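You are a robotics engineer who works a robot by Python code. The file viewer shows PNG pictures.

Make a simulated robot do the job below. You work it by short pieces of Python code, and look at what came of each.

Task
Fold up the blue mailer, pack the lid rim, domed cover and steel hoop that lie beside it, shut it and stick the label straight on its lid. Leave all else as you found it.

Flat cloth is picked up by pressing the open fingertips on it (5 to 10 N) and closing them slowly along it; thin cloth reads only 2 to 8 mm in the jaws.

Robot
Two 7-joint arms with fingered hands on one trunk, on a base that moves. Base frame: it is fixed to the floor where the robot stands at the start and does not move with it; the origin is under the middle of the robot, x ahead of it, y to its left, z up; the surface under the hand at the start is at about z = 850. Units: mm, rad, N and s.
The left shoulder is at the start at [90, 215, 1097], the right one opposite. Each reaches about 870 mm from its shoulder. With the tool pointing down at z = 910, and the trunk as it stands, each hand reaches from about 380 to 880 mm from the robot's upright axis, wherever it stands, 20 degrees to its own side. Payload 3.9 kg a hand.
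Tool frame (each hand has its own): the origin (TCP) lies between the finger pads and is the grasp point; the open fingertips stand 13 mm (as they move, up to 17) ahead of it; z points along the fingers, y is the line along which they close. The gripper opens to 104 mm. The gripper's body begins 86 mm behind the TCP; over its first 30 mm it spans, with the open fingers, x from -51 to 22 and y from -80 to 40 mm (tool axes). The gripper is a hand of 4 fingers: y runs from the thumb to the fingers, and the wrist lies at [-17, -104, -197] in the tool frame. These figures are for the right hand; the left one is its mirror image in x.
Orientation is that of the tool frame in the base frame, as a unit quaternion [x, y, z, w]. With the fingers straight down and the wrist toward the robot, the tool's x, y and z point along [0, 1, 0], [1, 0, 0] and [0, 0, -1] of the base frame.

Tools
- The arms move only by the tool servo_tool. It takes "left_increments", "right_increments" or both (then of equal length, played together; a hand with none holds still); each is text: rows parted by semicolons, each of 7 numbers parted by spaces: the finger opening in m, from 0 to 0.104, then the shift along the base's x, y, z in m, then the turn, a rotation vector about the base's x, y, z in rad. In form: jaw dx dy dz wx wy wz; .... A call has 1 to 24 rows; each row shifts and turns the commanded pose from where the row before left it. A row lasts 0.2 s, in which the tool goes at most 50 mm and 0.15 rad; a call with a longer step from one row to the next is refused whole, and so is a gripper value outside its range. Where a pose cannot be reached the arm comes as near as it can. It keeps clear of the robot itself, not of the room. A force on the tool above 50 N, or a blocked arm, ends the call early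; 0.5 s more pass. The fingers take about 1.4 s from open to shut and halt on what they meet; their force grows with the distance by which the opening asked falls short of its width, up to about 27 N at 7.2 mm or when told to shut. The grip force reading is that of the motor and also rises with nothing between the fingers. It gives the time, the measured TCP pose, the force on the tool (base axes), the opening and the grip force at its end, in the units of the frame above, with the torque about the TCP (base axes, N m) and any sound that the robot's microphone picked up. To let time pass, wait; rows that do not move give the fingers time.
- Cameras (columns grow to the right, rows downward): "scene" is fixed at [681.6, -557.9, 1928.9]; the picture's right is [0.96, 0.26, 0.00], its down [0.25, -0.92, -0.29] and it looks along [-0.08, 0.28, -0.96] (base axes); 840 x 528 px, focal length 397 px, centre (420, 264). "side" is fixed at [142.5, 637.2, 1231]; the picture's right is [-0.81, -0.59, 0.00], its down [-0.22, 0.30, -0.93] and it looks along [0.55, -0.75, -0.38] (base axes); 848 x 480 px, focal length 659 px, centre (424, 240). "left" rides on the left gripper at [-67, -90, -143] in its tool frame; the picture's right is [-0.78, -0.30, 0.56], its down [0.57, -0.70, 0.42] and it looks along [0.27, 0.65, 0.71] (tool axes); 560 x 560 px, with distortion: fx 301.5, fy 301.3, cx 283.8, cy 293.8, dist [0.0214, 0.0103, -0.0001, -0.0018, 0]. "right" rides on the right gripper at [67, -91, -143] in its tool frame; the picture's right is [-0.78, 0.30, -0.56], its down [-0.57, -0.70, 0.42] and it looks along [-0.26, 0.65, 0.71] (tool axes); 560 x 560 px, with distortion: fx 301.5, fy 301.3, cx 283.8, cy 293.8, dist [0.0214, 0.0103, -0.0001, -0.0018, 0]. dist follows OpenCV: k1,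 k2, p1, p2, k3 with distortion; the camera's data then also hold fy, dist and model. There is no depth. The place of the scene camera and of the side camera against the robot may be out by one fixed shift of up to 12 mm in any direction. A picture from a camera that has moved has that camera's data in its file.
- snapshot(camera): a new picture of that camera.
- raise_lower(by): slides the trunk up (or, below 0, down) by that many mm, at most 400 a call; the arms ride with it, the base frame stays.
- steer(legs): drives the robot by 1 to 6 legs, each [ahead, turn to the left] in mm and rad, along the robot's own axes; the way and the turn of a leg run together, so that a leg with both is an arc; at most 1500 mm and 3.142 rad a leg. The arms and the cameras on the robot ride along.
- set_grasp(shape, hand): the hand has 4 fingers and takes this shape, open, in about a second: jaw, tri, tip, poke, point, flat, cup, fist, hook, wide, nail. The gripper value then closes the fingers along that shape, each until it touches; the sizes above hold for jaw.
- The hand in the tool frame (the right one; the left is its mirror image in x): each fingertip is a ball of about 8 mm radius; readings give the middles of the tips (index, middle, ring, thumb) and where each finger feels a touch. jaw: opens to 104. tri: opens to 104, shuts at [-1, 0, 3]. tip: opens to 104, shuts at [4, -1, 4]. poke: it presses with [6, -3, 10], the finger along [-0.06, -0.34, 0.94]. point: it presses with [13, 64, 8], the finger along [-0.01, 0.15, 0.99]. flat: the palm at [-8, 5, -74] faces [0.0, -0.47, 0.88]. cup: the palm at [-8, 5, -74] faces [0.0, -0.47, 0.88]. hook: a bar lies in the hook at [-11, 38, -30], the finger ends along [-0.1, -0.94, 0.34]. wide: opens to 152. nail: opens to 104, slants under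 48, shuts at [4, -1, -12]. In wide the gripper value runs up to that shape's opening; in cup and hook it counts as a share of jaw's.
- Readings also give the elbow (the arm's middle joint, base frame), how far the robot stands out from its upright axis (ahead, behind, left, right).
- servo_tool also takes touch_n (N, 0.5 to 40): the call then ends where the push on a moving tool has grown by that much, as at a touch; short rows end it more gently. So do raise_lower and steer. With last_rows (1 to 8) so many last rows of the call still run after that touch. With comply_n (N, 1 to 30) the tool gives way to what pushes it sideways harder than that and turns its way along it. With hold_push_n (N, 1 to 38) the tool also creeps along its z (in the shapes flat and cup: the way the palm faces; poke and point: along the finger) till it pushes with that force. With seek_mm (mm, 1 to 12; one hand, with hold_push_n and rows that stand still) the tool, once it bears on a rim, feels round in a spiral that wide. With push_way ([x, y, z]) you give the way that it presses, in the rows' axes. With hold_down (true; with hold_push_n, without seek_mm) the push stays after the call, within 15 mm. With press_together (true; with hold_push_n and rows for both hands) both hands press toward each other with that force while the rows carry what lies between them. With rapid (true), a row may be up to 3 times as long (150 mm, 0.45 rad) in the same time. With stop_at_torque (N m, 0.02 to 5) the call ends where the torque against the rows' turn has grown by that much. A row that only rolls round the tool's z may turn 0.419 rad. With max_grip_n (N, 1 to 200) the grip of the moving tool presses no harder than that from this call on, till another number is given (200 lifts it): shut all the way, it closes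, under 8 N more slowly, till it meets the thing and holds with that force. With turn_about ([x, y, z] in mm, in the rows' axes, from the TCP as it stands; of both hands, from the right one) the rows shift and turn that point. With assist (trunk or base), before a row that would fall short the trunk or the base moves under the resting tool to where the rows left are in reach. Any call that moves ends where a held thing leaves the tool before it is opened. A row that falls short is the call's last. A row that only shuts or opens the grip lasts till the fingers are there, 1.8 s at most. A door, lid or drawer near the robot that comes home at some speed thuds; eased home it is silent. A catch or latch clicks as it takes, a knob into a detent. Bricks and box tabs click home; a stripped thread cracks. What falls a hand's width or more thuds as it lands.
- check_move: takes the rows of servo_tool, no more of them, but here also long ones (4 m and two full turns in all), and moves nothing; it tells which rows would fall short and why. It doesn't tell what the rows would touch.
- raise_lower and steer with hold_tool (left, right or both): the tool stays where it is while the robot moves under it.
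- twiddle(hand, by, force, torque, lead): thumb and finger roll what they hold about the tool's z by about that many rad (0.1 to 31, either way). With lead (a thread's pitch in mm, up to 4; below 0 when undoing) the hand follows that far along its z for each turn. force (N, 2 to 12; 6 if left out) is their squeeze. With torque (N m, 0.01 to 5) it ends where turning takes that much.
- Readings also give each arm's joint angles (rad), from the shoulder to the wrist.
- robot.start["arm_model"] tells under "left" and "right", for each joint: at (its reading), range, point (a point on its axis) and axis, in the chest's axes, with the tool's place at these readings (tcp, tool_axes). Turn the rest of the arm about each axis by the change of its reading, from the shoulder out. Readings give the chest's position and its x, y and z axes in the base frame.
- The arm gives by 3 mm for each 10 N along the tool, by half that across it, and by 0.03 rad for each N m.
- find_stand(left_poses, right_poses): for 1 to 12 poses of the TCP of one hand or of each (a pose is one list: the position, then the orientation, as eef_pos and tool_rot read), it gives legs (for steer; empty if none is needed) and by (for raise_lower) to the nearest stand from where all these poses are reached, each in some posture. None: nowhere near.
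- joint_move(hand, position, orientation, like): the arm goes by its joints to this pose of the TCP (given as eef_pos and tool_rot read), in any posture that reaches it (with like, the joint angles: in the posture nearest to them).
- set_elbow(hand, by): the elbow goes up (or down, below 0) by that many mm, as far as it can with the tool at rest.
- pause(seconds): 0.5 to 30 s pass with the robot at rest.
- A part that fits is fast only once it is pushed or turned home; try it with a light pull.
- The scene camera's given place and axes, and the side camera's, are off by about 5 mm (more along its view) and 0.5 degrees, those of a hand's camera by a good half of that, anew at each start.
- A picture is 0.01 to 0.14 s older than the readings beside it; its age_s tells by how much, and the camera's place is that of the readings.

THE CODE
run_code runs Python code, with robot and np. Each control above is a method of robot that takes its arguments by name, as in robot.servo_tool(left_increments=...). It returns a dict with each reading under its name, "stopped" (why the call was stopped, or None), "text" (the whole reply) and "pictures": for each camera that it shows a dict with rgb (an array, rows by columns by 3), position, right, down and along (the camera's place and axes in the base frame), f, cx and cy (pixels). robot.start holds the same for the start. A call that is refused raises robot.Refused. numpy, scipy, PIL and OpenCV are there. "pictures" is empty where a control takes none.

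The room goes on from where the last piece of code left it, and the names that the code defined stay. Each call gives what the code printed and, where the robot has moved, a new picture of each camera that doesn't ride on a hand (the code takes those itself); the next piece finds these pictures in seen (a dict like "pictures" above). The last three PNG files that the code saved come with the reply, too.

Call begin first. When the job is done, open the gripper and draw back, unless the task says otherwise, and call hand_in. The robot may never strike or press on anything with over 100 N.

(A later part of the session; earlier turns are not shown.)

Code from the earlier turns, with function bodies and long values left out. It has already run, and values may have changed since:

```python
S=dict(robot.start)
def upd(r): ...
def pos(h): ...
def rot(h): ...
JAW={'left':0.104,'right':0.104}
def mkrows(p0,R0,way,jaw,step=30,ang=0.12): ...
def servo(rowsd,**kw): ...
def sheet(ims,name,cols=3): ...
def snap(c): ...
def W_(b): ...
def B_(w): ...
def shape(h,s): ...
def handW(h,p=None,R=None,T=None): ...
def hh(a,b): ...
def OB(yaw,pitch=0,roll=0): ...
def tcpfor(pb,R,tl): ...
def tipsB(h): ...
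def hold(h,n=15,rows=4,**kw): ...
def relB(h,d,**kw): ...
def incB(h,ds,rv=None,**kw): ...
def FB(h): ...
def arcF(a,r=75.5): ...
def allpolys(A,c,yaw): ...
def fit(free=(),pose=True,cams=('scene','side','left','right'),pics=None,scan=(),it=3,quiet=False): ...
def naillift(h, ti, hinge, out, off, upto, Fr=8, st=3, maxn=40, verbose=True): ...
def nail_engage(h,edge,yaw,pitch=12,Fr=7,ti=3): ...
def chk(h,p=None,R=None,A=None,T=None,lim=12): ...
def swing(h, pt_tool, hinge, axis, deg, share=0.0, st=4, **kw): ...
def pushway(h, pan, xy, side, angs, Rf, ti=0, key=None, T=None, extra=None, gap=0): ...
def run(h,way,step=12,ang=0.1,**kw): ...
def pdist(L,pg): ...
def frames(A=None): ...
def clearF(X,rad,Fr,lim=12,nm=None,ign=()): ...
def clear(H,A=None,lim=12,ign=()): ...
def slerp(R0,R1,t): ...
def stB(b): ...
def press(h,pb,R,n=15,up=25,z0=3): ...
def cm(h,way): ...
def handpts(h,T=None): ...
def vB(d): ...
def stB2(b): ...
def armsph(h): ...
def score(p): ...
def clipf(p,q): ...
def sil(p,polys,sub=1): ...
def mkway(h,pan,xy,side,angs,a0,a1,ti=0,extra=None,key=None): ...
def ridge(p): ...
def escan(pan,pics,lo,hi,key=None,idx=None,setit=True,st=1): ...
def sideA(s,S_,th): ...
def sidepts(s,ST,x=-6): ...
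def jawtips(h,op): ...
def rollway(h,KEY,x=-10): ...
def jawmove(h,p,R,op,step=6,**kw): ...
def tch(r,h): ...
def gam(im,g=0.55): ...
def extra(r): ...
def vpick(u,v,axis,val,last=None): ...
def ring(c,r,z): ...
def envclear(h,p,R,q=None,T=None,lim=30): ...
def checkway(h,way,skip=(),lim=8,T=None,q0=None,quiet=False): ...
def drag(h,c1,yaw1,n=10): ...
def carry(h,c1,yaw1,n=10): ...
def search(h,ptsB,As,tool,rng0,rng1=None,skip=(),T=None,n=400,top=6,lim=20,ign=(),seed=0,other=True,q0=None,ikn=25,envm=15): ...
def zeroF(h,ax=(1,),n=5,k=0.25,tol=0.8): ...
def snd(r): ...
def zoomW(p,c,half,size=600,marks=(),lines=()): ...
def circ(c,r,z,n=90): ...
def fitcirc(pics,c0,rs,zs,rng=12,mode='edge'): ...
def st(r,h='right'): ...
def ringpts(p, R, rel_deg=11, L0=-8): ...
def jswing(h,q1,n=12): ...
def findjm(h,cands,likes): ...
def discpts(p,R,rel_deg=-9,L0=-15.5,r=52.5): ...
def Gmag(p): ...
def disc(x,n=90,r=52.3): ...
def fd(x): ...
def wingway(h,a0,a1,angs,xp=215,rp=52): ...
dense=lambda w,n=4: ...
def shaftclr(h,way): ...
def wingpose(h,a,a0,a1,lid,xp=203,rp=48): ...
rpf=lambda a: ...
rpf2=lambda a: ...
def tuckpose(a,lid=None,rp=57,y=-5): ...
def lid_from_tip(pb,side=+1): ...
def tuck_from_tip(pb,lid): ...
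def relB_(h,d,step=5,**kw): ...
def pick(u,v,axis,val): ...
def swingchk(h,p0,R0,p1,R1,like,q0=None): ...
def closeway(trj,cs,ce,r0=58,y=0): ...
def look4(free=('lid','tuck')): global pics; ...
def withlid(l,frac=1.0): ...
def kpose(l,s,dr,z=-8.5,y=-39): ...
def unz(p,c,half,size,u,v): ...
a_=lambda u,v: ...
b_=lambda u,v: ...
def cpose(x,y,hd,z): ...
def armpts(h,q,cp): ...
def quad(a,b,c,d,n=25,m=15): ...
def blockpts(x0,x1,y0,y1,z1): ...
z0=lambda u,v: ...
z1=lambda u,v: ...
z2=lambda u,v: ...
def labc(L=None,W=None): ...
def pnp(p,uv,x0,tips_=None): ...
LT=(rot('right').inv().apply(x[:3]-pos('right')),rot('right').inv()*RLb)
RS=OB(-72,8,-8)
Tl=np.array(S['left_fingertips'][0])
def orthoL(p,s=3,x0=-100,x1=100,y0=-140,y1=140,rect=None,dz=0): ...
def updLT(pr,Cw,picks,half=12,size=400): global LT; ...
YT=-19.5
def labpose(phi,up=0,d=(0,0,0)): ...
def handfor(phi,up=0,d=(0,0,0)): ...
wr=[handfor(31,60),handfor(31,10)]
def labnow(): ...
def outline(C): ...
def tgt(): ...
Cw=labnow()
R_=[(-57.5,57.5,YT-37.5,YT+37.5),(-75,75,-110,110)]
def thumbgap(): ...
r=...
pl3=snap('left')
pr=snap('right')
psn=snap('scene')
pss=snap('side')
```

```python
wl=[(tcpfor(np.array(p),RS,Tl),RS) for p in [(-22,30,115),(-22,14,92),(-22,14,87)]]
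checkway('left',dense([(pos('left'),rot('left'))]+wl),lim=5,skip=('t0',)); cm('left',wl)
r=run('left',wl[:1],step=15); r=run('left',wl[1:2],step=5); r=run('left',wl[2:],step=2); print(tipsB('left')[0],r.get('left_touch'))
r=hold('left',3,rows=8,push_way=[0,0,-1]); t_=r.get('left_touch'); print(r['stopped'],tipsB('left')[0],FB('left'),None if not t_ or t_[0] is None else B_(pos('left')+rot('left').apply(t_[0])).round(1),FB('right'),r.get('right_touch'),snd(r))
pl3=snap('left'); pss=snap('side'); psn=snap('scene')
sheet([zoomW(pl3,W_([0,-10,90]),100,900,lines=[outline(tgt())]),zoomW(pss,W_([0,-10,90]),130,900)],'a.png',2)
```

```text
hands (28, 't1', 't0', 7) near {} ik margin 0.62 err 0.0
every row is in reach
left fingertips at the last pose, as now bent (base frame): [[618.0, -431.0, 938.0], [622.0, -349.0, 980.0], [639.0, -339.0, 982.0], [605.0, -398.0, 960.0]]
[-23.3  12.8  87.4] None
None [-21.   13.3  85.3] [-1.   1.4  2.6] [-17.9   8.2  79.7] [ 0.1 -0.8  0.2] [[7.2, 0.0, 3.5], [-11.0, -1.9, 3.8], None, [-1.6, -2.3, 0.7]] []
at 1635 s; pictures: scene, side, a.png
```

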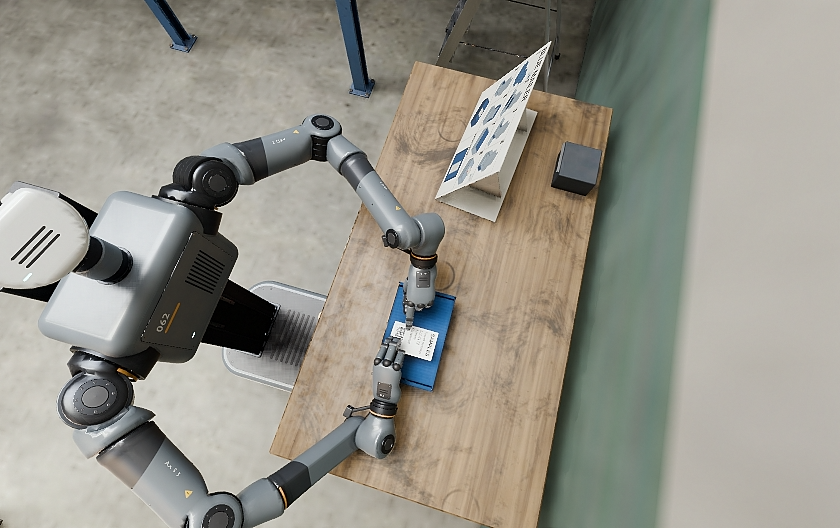

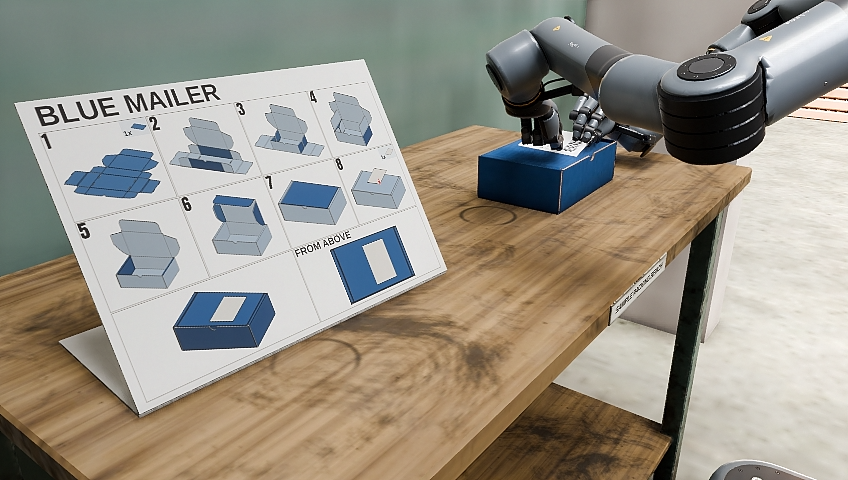

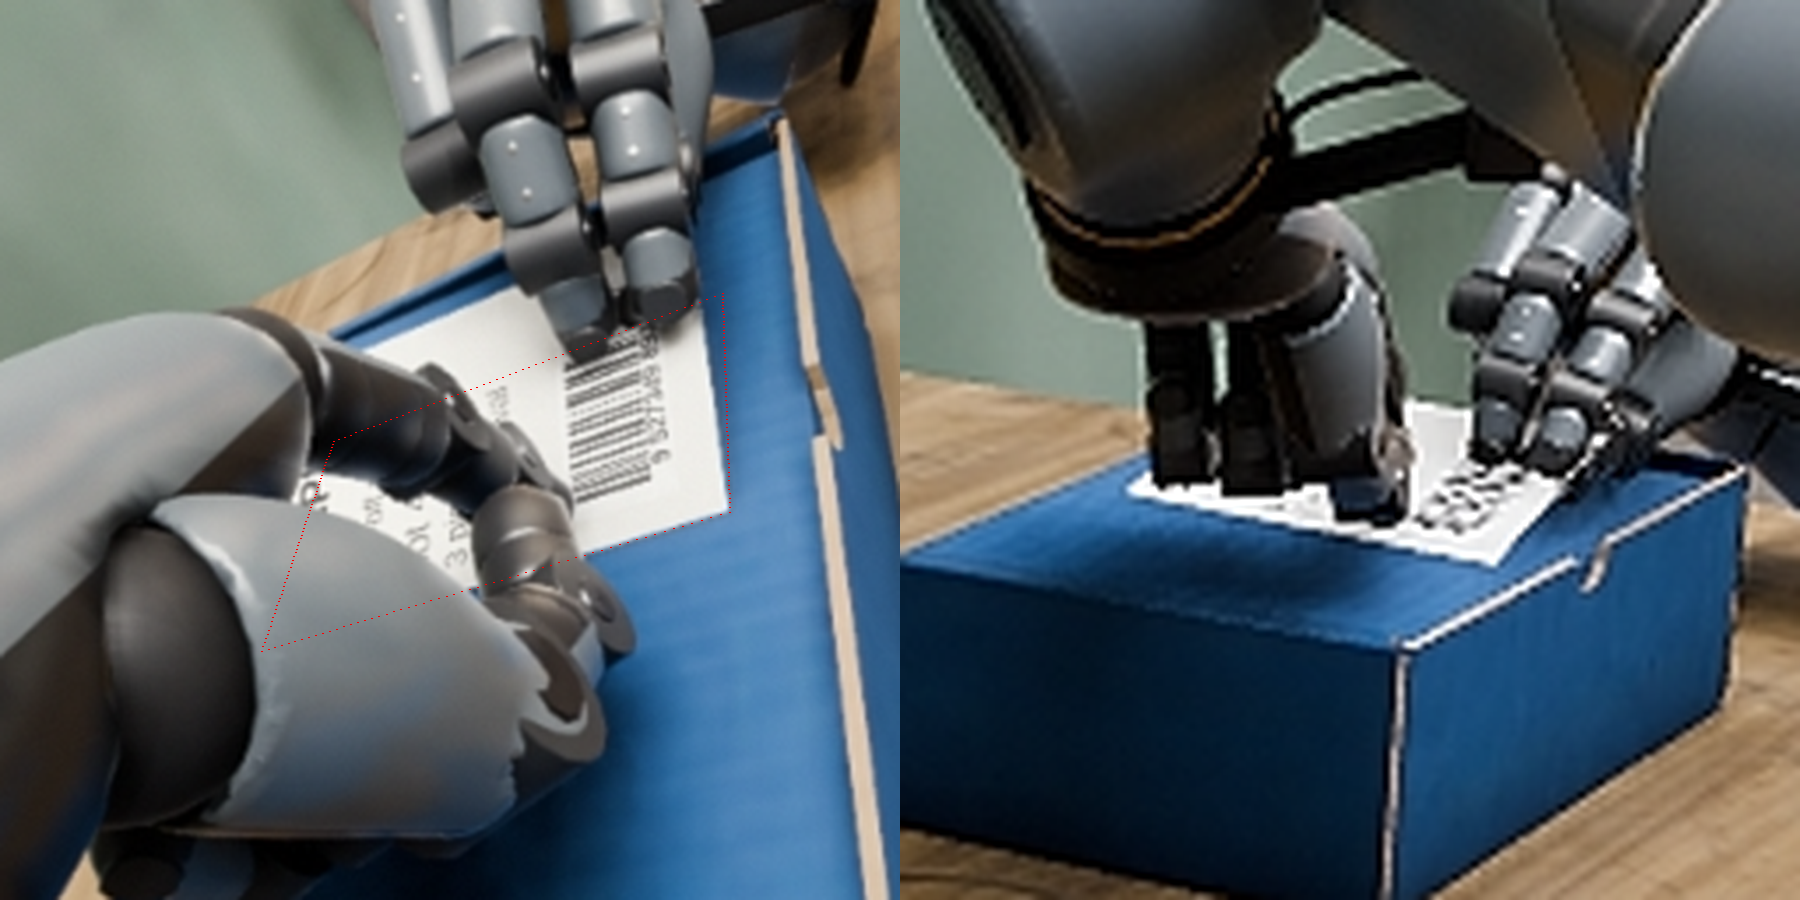

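```python
d=rot('right').apply([0,5.5,0]); print(d,tipsB('right')[3])
rows=[[0.010,*(d/2000),0,0,0],[0.010,*(d/2000),0,0,0],[0.010,0,0,0,0,0,0]]
print(mkrows(pos('right'),rot('right'),[(pos('right')+d,rot('right'))],0.01,3,0.1))
```

```text
[-0.72640119  2.45186528  4.8693632 ] [-43.9 -36.   83.4]
[[0.01, np.float64(-0.0003632005936581777), np.float64(0.001225932641398856), np.float64(0.002434681598796658), np.float64(0.0), np.float64(0.0), np.float64(0.0)], [0.01, np.float64(-0.0003632005936581777), np.float64(0.001225932641398856), np.float64(0.002434681598796658), np.float64(0.0), np.float64(0.0), np.float64(0.0)]]
at 1635 s; pictures: none, as the robot has not moved
```

```python
r=servo({'right':rows}); print(r['stopped'],tipsB('right').round(1).tolist(),FB('right'),FB('left'),r.get('right_touch'),S['right_grip_width'])
ims=[]; pl3=snap('left'); ims.append(zoomW(pl3,W_([-20,-20,85]),80,600,lines=[outline(tgt())]))
for i in range(2):
    r=relB_('right',(0,-10,0.3),step=2); print(r['stopped'],tipsB('right')[3],FB('right'),tipsB('left')[0],FB('left'),r.get('right_touch'),snd(r))
    pl3=snap('left'); ims.append(zoomW(pl3,W_([-20,-20,85]),80,600,lines=[outline(tgt())]))
sheet(ims,'a.png',3); zoomW(snap('scene'),W_([0,-10,80]),130,800).save('b.png')
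```

```text
None [[-55.5, -24.2, 104.8], [-36.4, -23.9, 106.8], [-18.6, -89.8, 128.6], [-42.9, -35.9, 85.0]] [-0.3  0.4 -0.1] [-0.3  0.   2.7] [None, None, None, [-0.7, -6.3, 1.5]] 10.5
None [-43.  -43.9  86.6] [ 0.2  0.3 -0.5] [-21.5  13.1  85.5] [-0.2  0.3  2.9] [None, None, None, [-0.1, -6.0, 1.6]] []
None [-44.  -55.   86.4] [ 0.3 -0.3  0.2] [-21.4  14.   84.3] [1.1 0.1 1.8] [None, None, None, [3.6, -45.3, -48.2]] []
at 1640 s; pictures: scene, side, a.png, b.png
```

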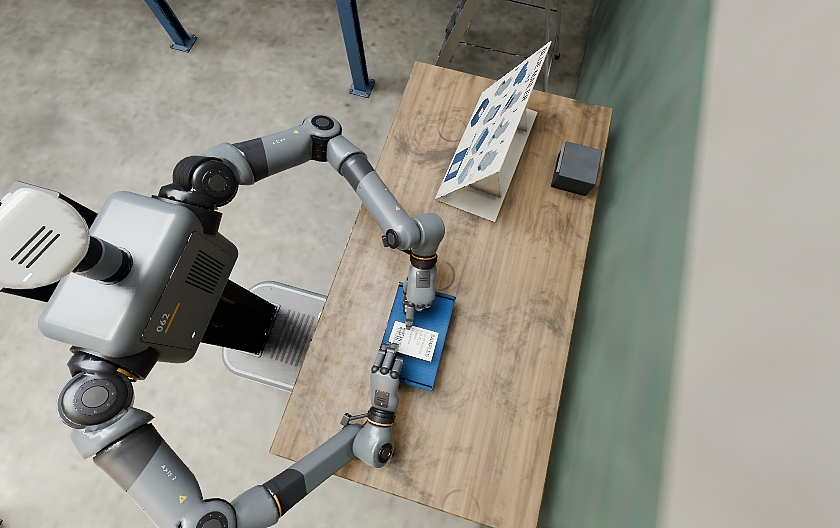

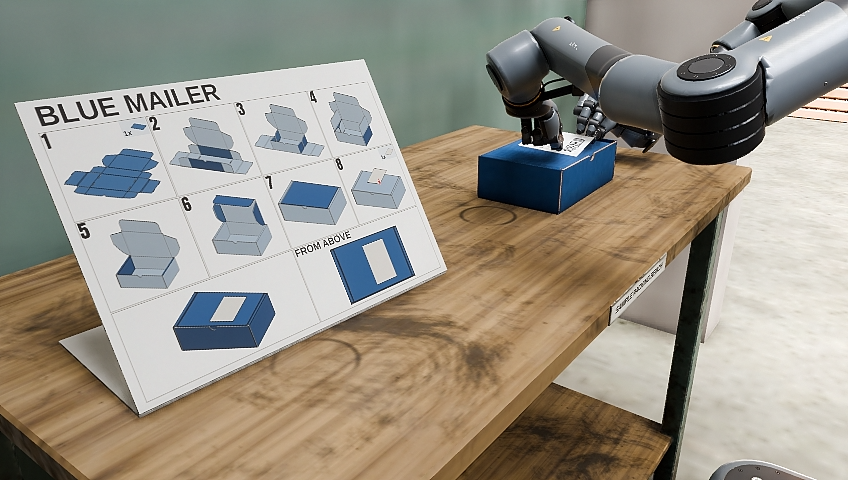

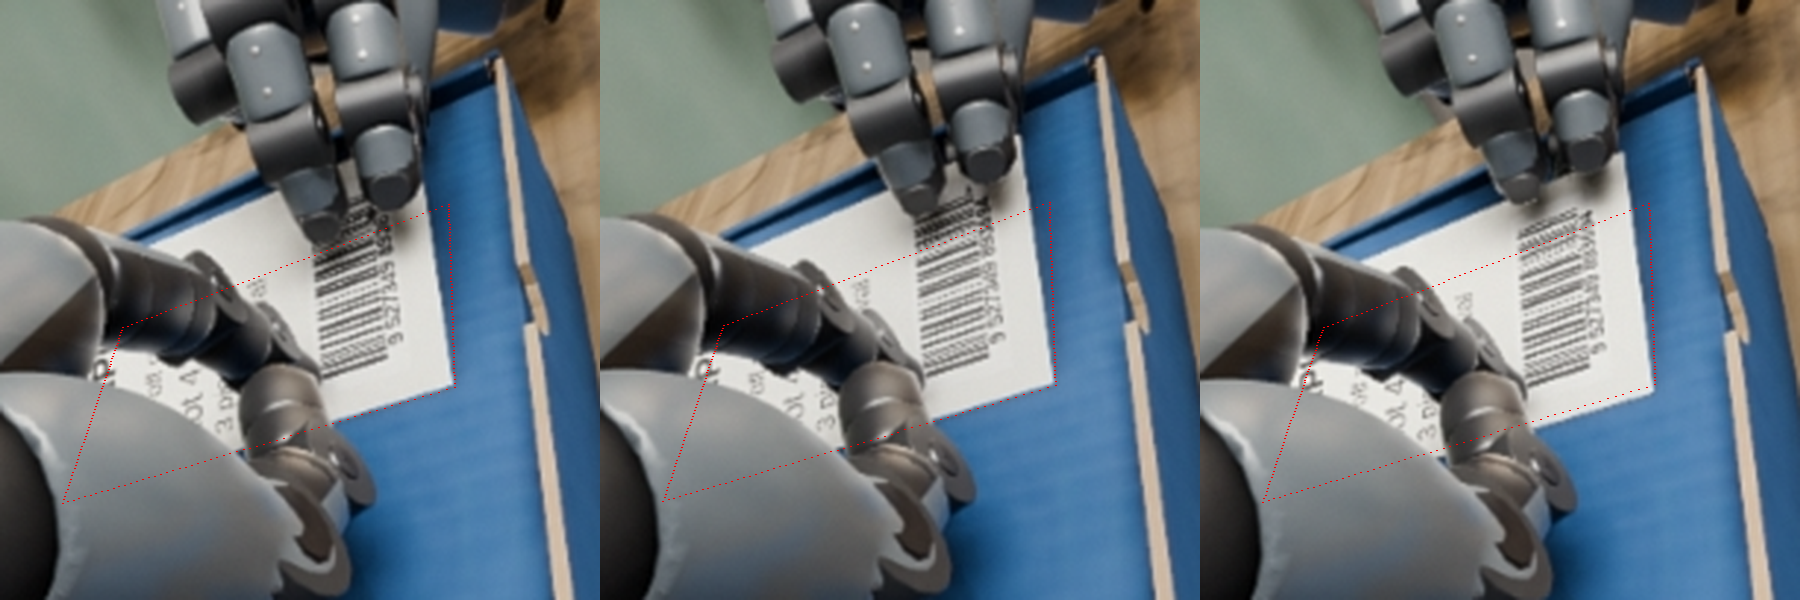

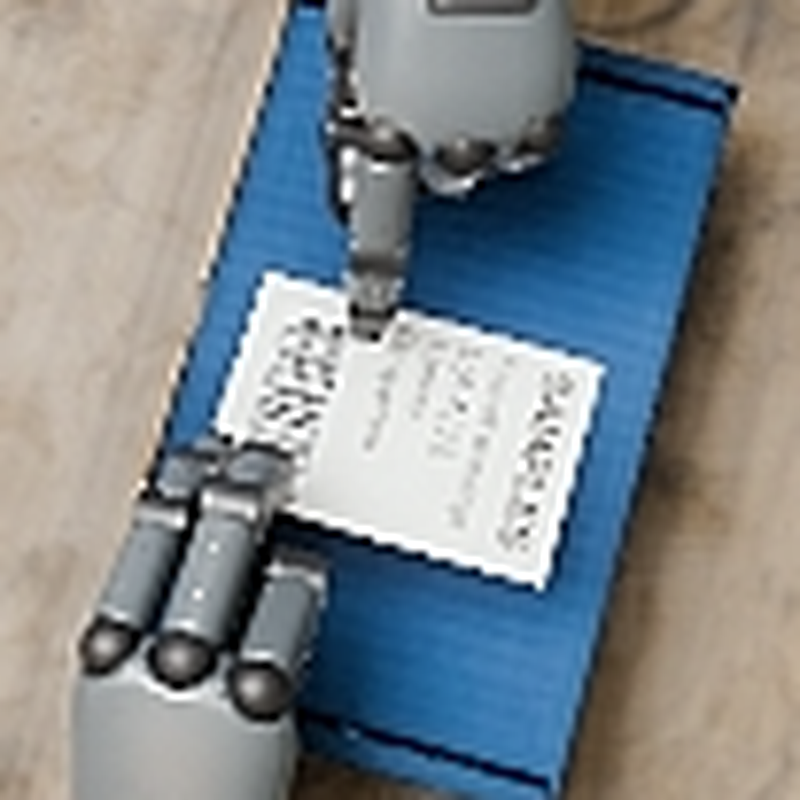

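```python
ims=[]
for d in [(0,-5,1.0),(0,-6,0),(0,-14,2)]:
    r=relB_('right',d,step=1.5); print(r['stopped'],tipsB('right')[3],FB('right'),tipsB('left')[0],FB('left'),r.get('right_touch'),snd(r))
    pl3=snap('left'); ims.append(zoomW(pl3,W_([-20,-20,85]),80,600,lines=[outline(tgt())]))
sheet(ims,'a.png',3); psn=snap('scene'); sheet([orthoL(pl3,rect=R_),orthoL(psn,rect=R_)],'b.png',2)
```

```text
None [-44.3 -59.4  87.3] [-0.  -0.3  0.3] [-21.1  13.5  85. ] [-0.2  0.8  2. ] [None, None, None, [2.6, -44.7, -43.0]] []
None [-44.5 -65.7  87.5] [ 0.3 -0.   0.2] [-20.4  13.3  81.9] [-0.5 -0.3  2.1] None []
None [-45.3 -79.2  87.8] [-0.7 -0.6 -0.2] [-21.1  14.8  82.3] [-0.4  0.4  2.9] None []
at 1645 s; pictures: scene, side, a.png, b.png
```

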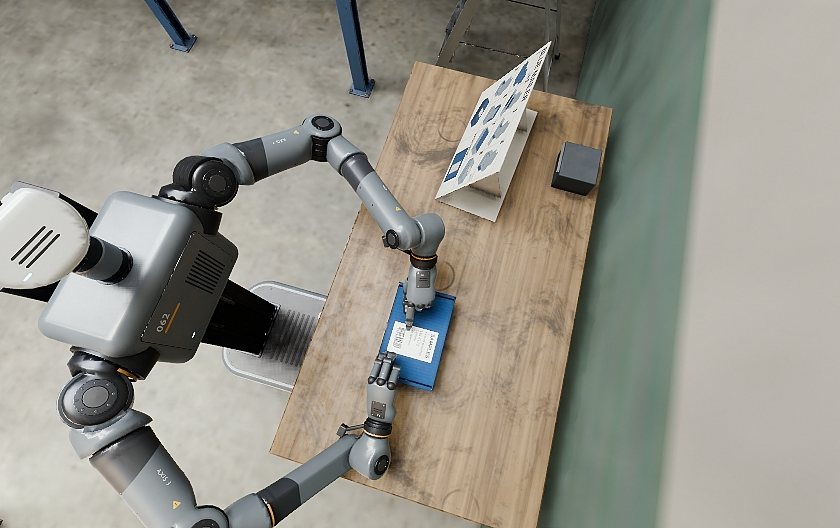

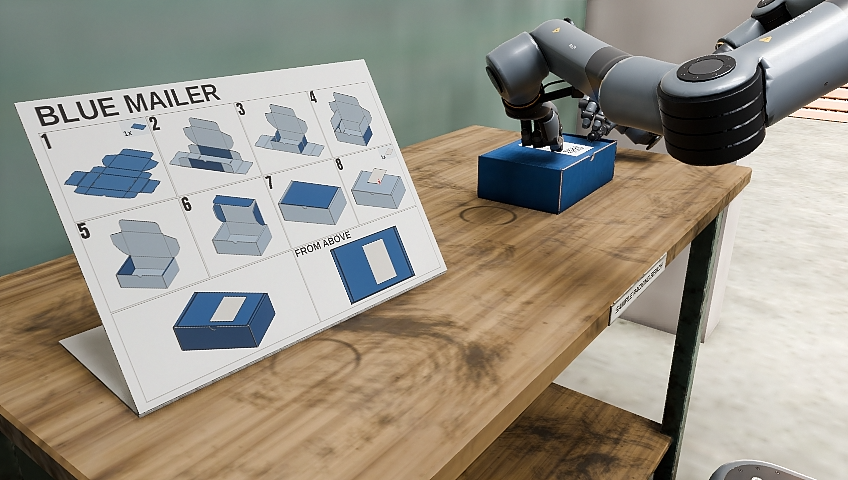

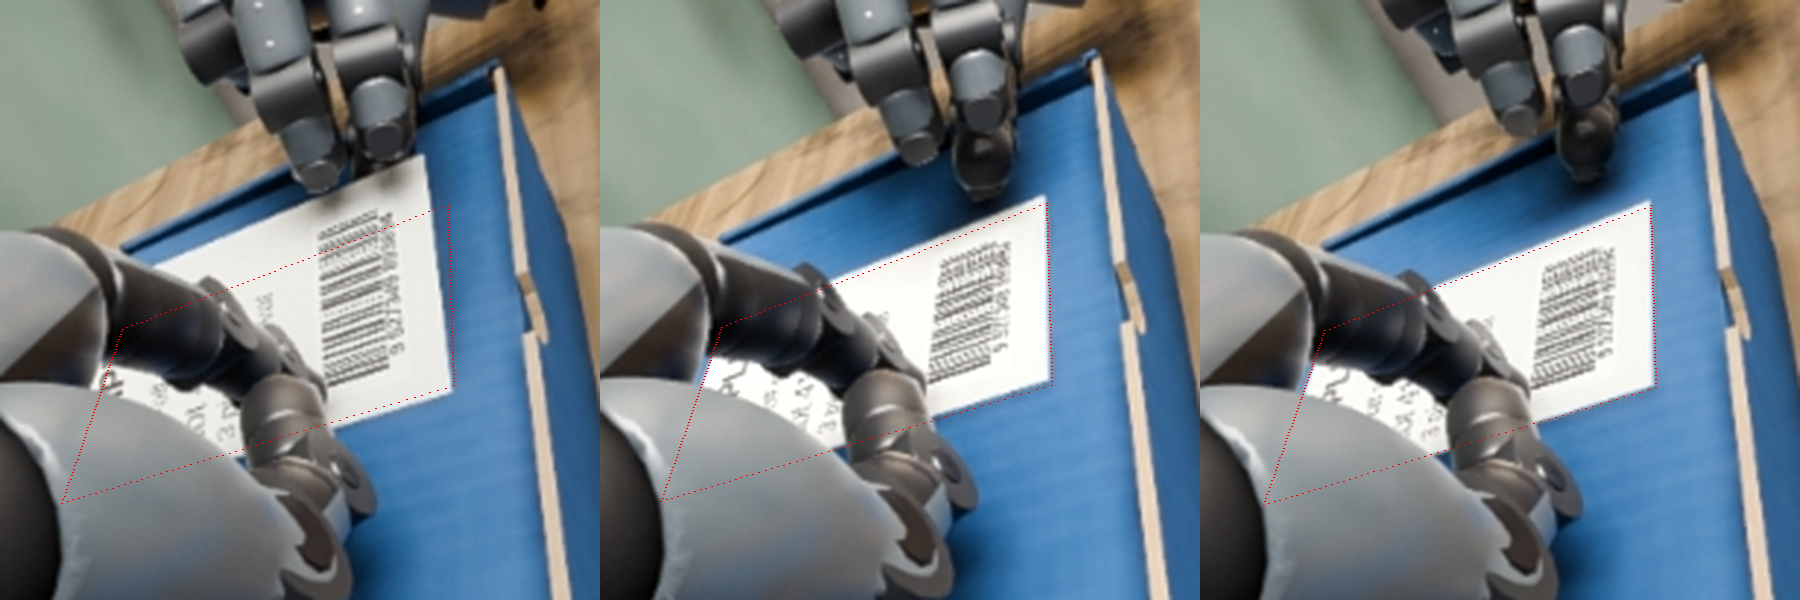

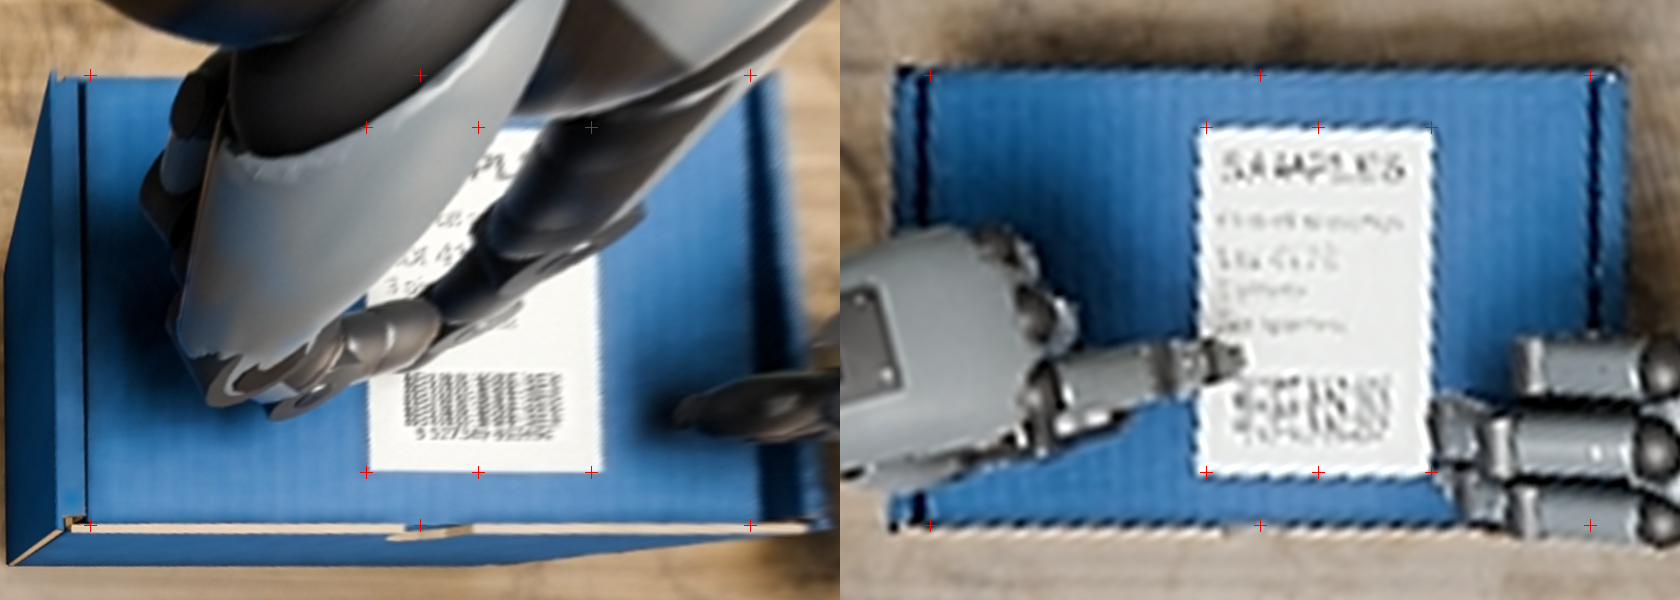

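```python
r=relB_('right',(0,-15,25),step=5); r=relB_('right',(0,-90,90),step=20)
r=hold('left',10,rows=10,push_way=[0,0,-1]); print(r['stopped'],tipsB('left')[0],FB('left'),snd(r))
r=relB_('left',(0,0,14),step=3); print(tipsB('left')[0],FB('left'),snd(r))
def pressat(x,y,n=10,rows=10):
    z=76+0.042*x+8
    r=run('left',[(tcpfor(np.array((x,y,z+10)),RS,Tl),RS)],step=12); r=run('left',[(tcpfor(np.array((x,y,z+1)),RS,Tl),RS)],step=3)
    r=hold('left',n,rows=rows,push_way=[0,0,-1]); print((x,y),r['stopped'],tipsB('left')[0],FB('left'),snd(r))
    r=relB_('left',(0,0,14),step=4)
pressat(0,-20,12)
r=run('left',[(tcpfor(np.array((70,95,150)),RS,Tl),RS)],step=20); r=upd(robot.pause(seconds=0.5))
pl3=snap('left'); psn=snap('scene'); sheet([orthoL(pl3,rect=R_),orthoL(psn,rect=R_)],'b.png',2)
```

```text
None [-19.8  12.5  82. ] [-0.9  0.7  8.8] []
[-22.1  12.7  87.2] [-0.3 -0.4  0.3] []
(0, -20) None [  3.3 -21.5  81.8] [-1.4  1.6 13.3] []
at 1661 s; pictures: scene, side, b.png
```

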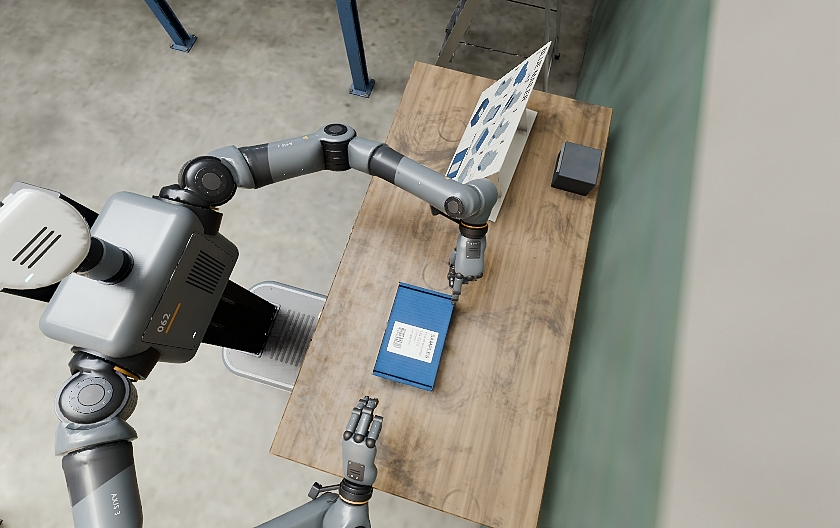

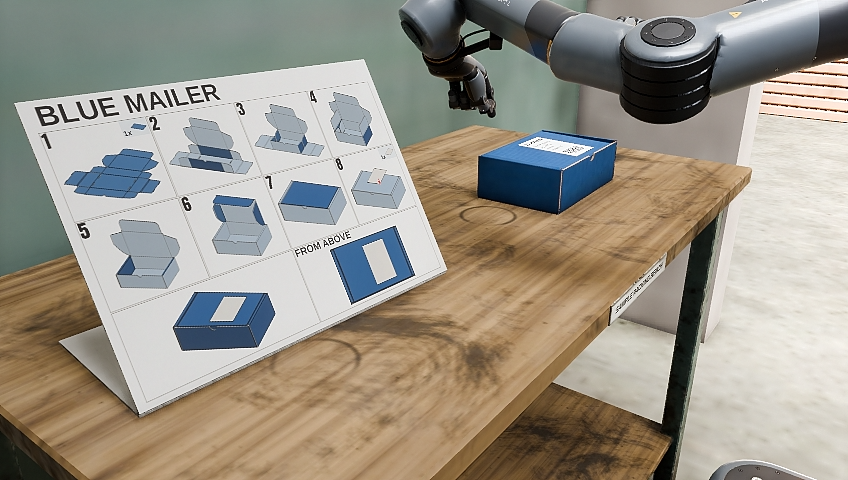

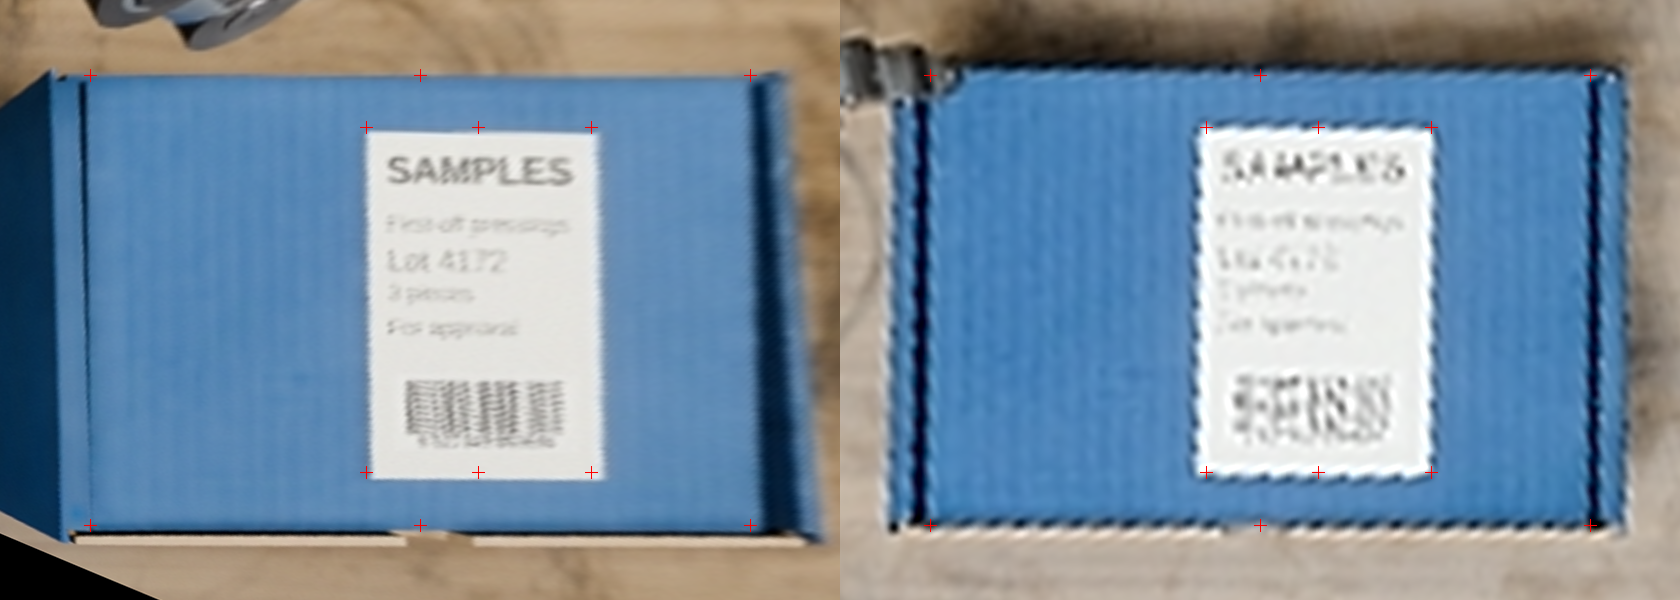

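```python
checkway('left',[(tcpfor(np.array((x,y,86)),RS,Tl),RS) for x,y in [(45,5),(45,-45),(-45,-45),(-45,5)]],lim=10,skip=('t0',))
for x,y in [(44,5),(44,-20),(44,-45),(0,-45),(-44,-45),(-44,-20),(-44,5),(0,5)]:
    pressat(x,y,10,rows=9)
r=run('left',[(tcpfor(np.array((70,95,150)),RS,Tl),RS)],step=20); r=upd(robot.pause(seconds=0.5))
pl3=snap('left'); psn=snap('scene'); sheet([orthoL(pl3,rect=R_),orthoL(psn,rect=R_)],'b.png',2)
```

```text
hands (148, 't3', 'f0', 2) near {} ik margin 0.52 err 0.0
(44, 5) None [45.1  2.8 84. ] [-1.1  2.8 11.3] []
(44, -20) None [ 40.9 -22.8  82. ] [-1.6  2.9 10.3] []
(44, -45) None [ 45.8 -45.8  81.5] [-1.5  1.8 11. ] []
(0, -45) None [  0.7 -48.2  81.6] [ 0.2  3.2 11.4] []
(-44, -45) None [-43.3 -48.1  79.5] [-1.7  1.4 10.8] []
(-44, -20) None [-45.7 -22.   79.2] [-0.4  1.5 12.5] []
(-44, 5) None [-45.4   3.3  79.9] [-1.   2.8 10.4] []
(0, 5) None [ 1.   1.1 81.2] [ 0.1  3.3 10.4] []
at 1709 s; pictures: scene, side, b.png
```

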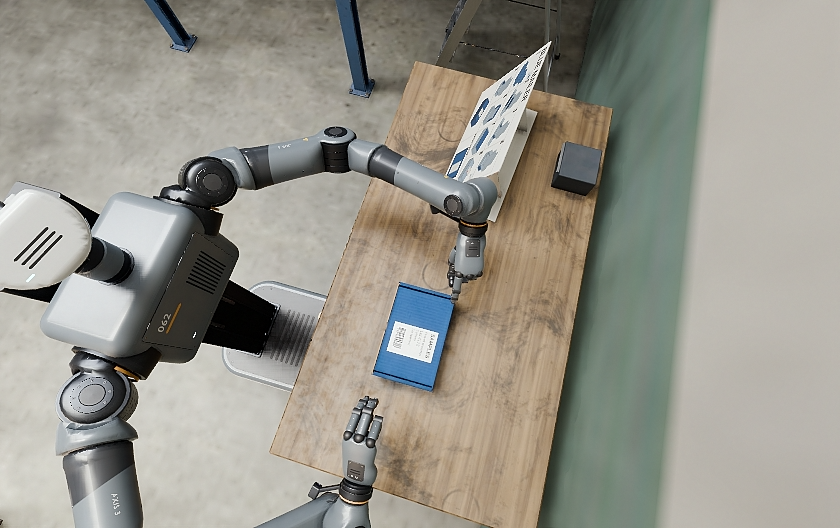

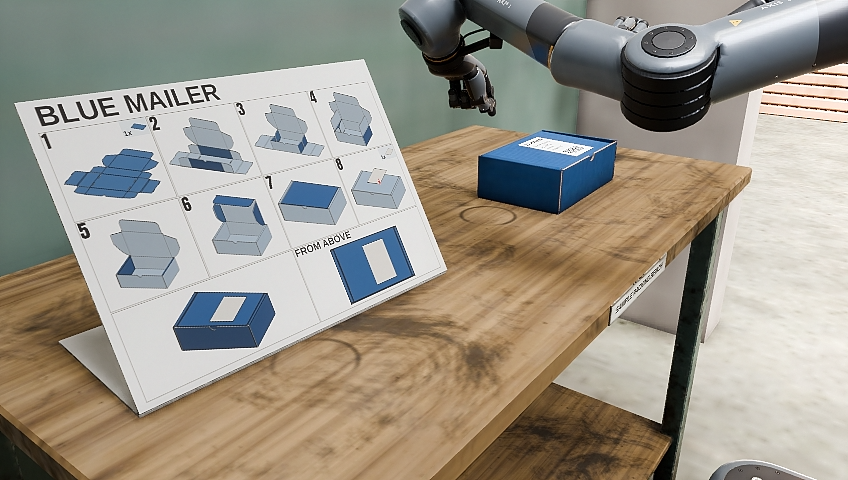

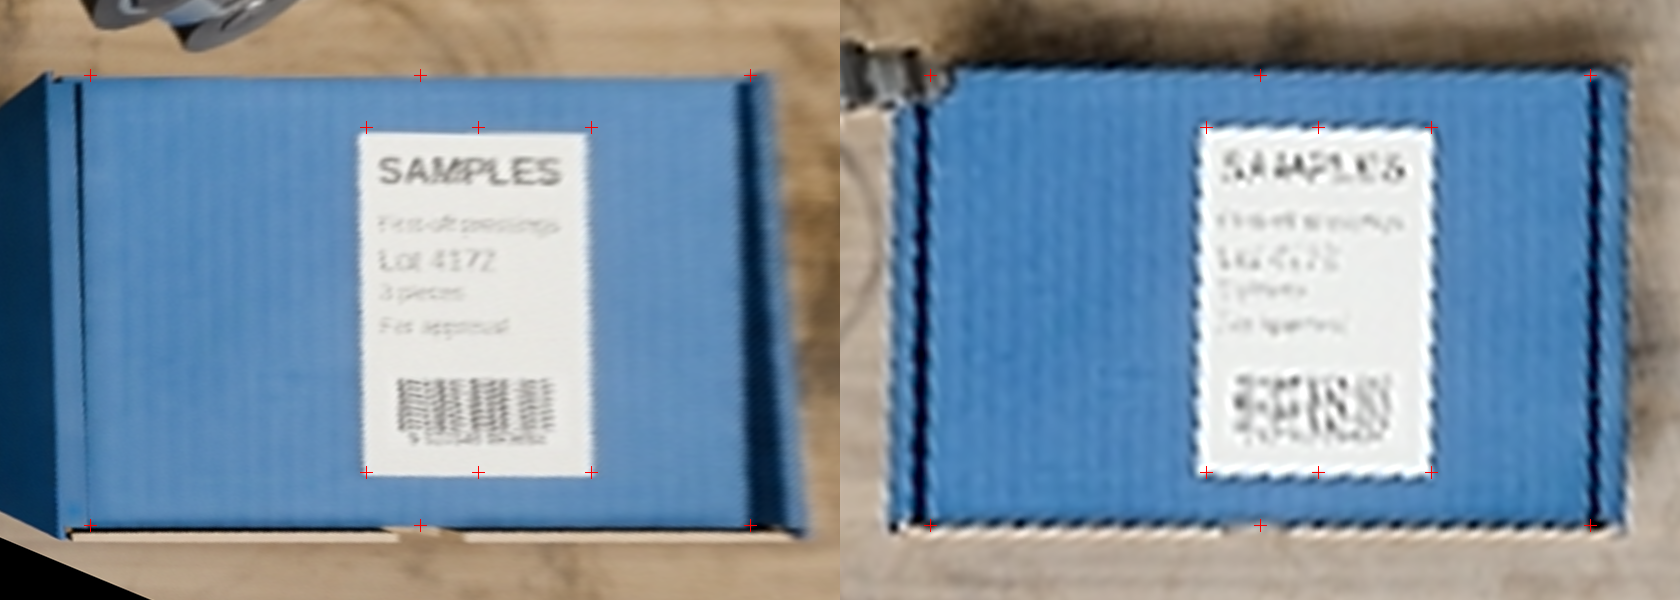

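```python
psn0=psn; pl0=pl3
r=run('left',[(tcpfor(np.array((0,-20,95)),RS,Tl),RS)],step=15); r=run('left',[(tcpfor(np.array((0,-20,85)),RS,Tl),RS)],step=3)
r=hold('left',2.5,rows=6,push_way=[0,0,-1]); print(tipsB('left')[0],FB('left'))
r=servo({'left':[[JAW['left'],0,0.001,0,0,0,0]]*7+[[JAW['left'],0,0,0,0,0,0]]*3},hold_push_n=2.5,push_way=[0,0,-1]); print(tipsB('left')[0],FB('left'),snd(r))
r=relB_('left',(0,0,14),step=3)
r=run('left',[(tcpfor(np.array((70,95,150)),RS,Tl),RS)],step=20); r=upd(robot.pause(seconds=0.5))
pl3=snap('left'); psn=snap('scene'); sheet([orthoL(pl0,rect=R_),orthoL(psn0,rect=R_),orthoL(pl3,rect=R_),orthoL(psn,rect=R_)],'b.png',2)
```

```text
[  2.9 -21.9  82.3] [0. 0. 3.]
[  0.5 -14.8  81.8] [ 0.5 -1.1  3.6] []
at 1721 s; pictures: scene, side, b.png
```

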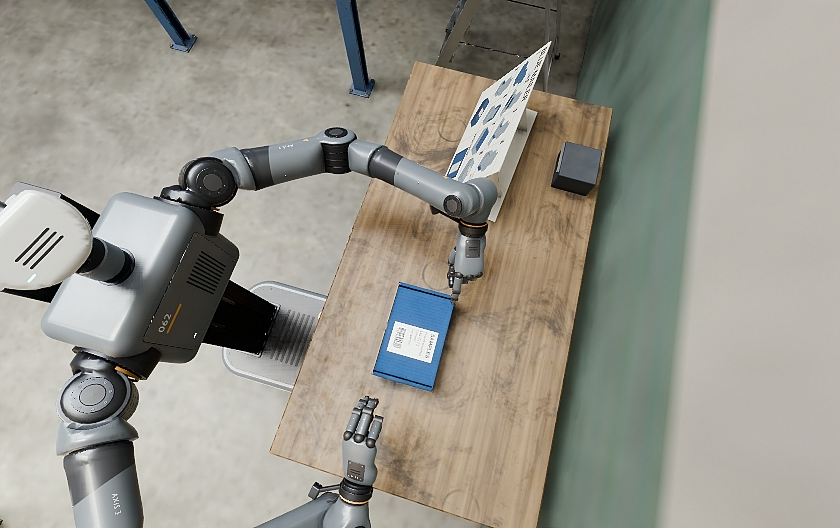

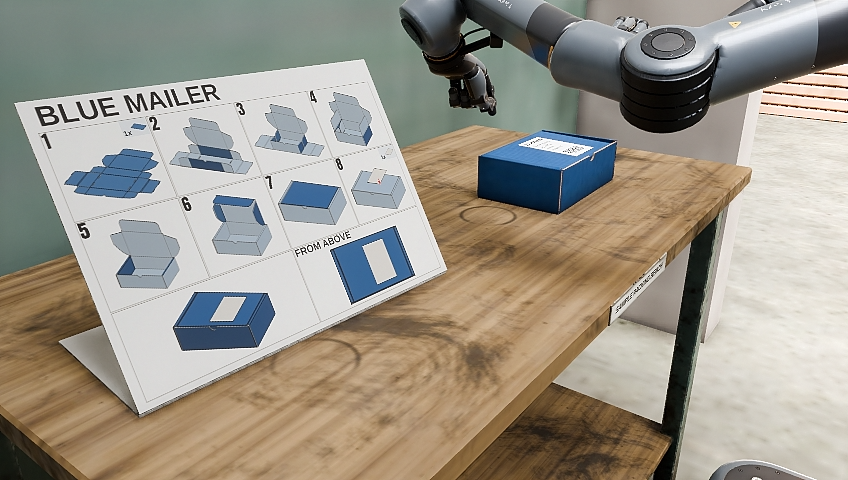

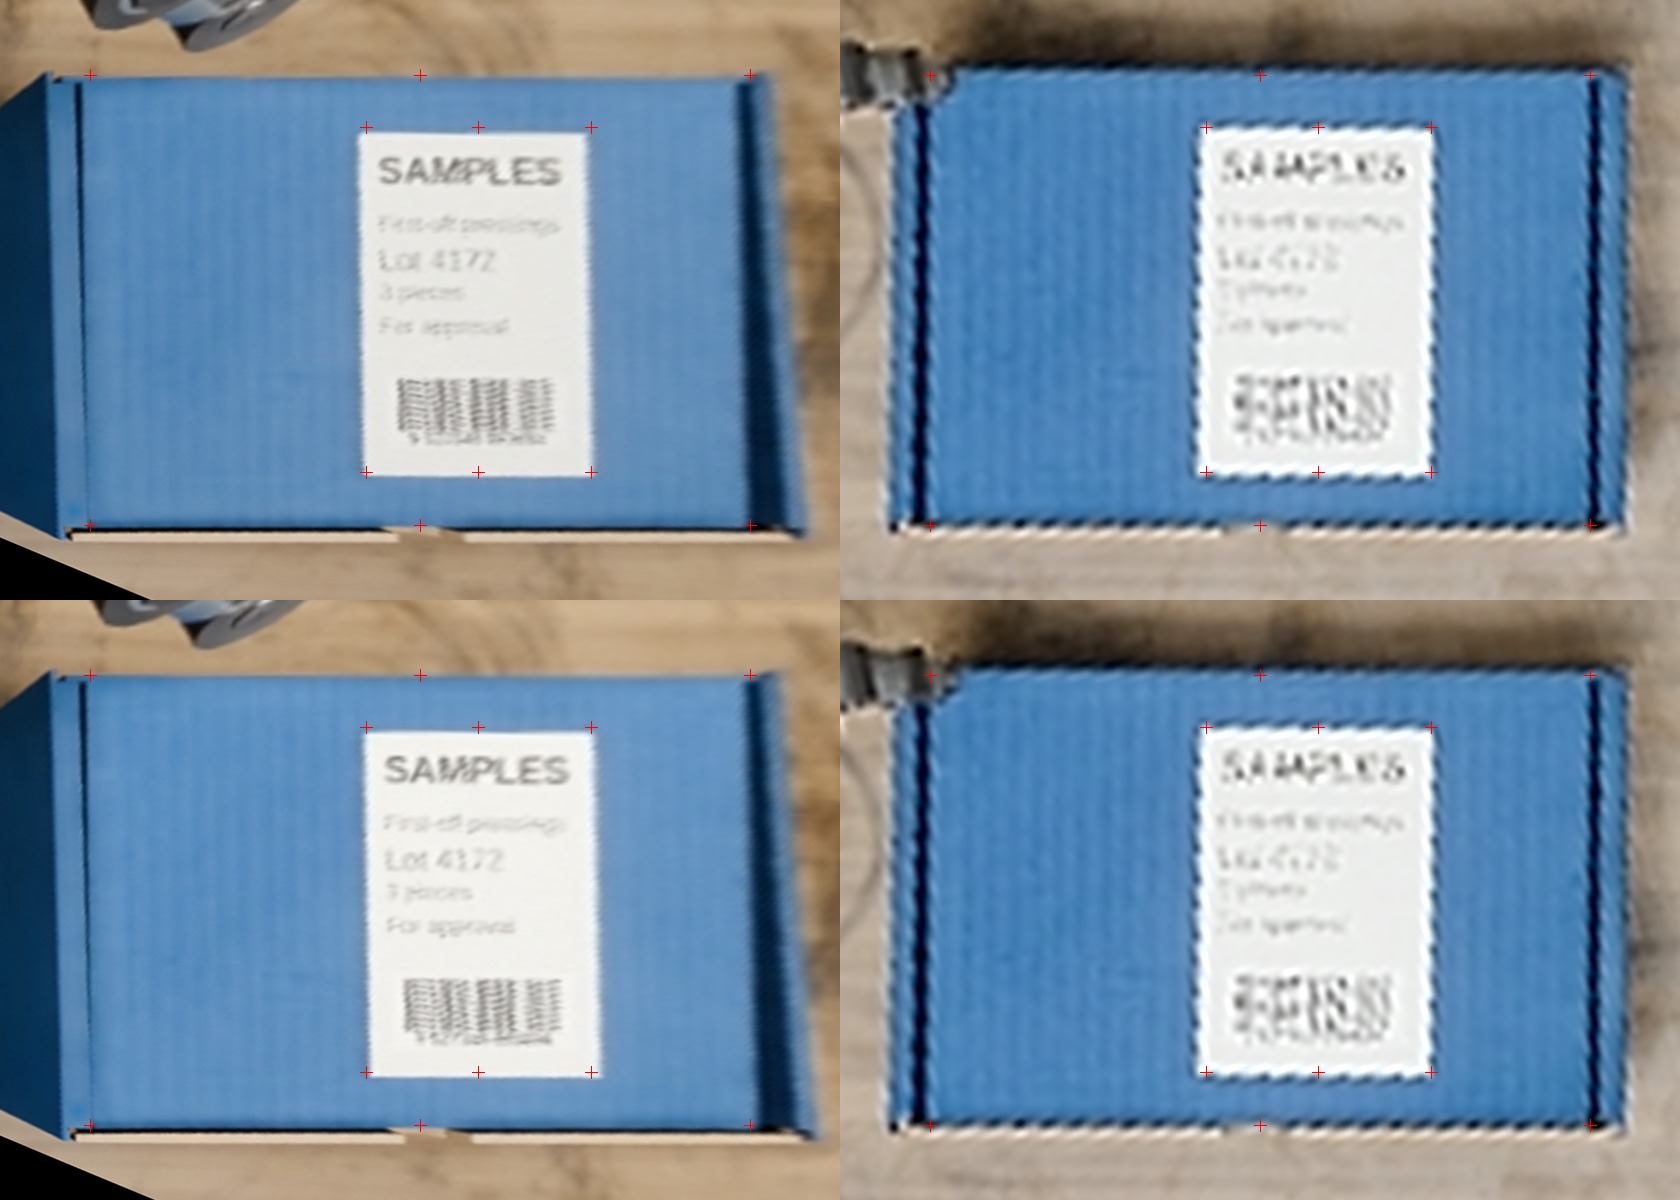

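```python
psn0=psn; RS2=OB(-72,24,-8)
wl=[(tcpfor(np.array((0,-22,z)),RS2,Tl),RS2) for z in (100,85)]
checkway('left',wl,lim=15,skip=('t0',))
r=run('left',wl[:1],step=15); r=run('left',wl[1:],step=3)
r=hold('left',4,rows=6,push_way=[0,0,-1]); print(tipsB('left')[0],FB('left'),r.get('left_touch'))
for i in range(2):
    r=servo({'left':[[JAW['left'],0,0.001,0,0,0,0]]*4+[[JAW['left'],0,0,0,0,0,0]]*3},hold_push_n=4,push_way=[0,0,-1]); print(tipsB('left')[0],FB('left'),r.get('left_touch'),snd(r))
r=relB_('left',(0,0,14),step=3)
r=run('left',[(tcpfor(np.array((70,95,150)),RS,Tl),RS)],step=20); r=upd(robot.pause(seconds=0.5))
pl3=snap('left'); psn=snap('scene'); sheet([orthoL(psn0,rect=R_),orthoL(psn,rect=R_),orthoL(pl3,rect=R_)],'b.png',2)
```

```text
hands (176, 't3', 'f0', 0) near {'lid': (2.8, 'f2', 1)} ik margin 0.71 err 0.0
[  1.4 -25.1  81.2] [-0.1  1.1  2.5] [[-11.6, 61.5, 5.0], None, None, [-16.0, 4.8, -18.1]]
[ -0.1 -21.1  81.2] [-0.  -1.   5.1] [[-12.4, 60.0, 4.8], None, None, [-15.0, 4.8, -17.5]] []
[ -0.5 -17.9  82.2] [-0.8 -0.6  4.3] [[-12.2, 60.7, 5.1], None, None, [-16.4, 4.2, -18.5]] []
at 1733 s; pictures: scene, side, b.png
```

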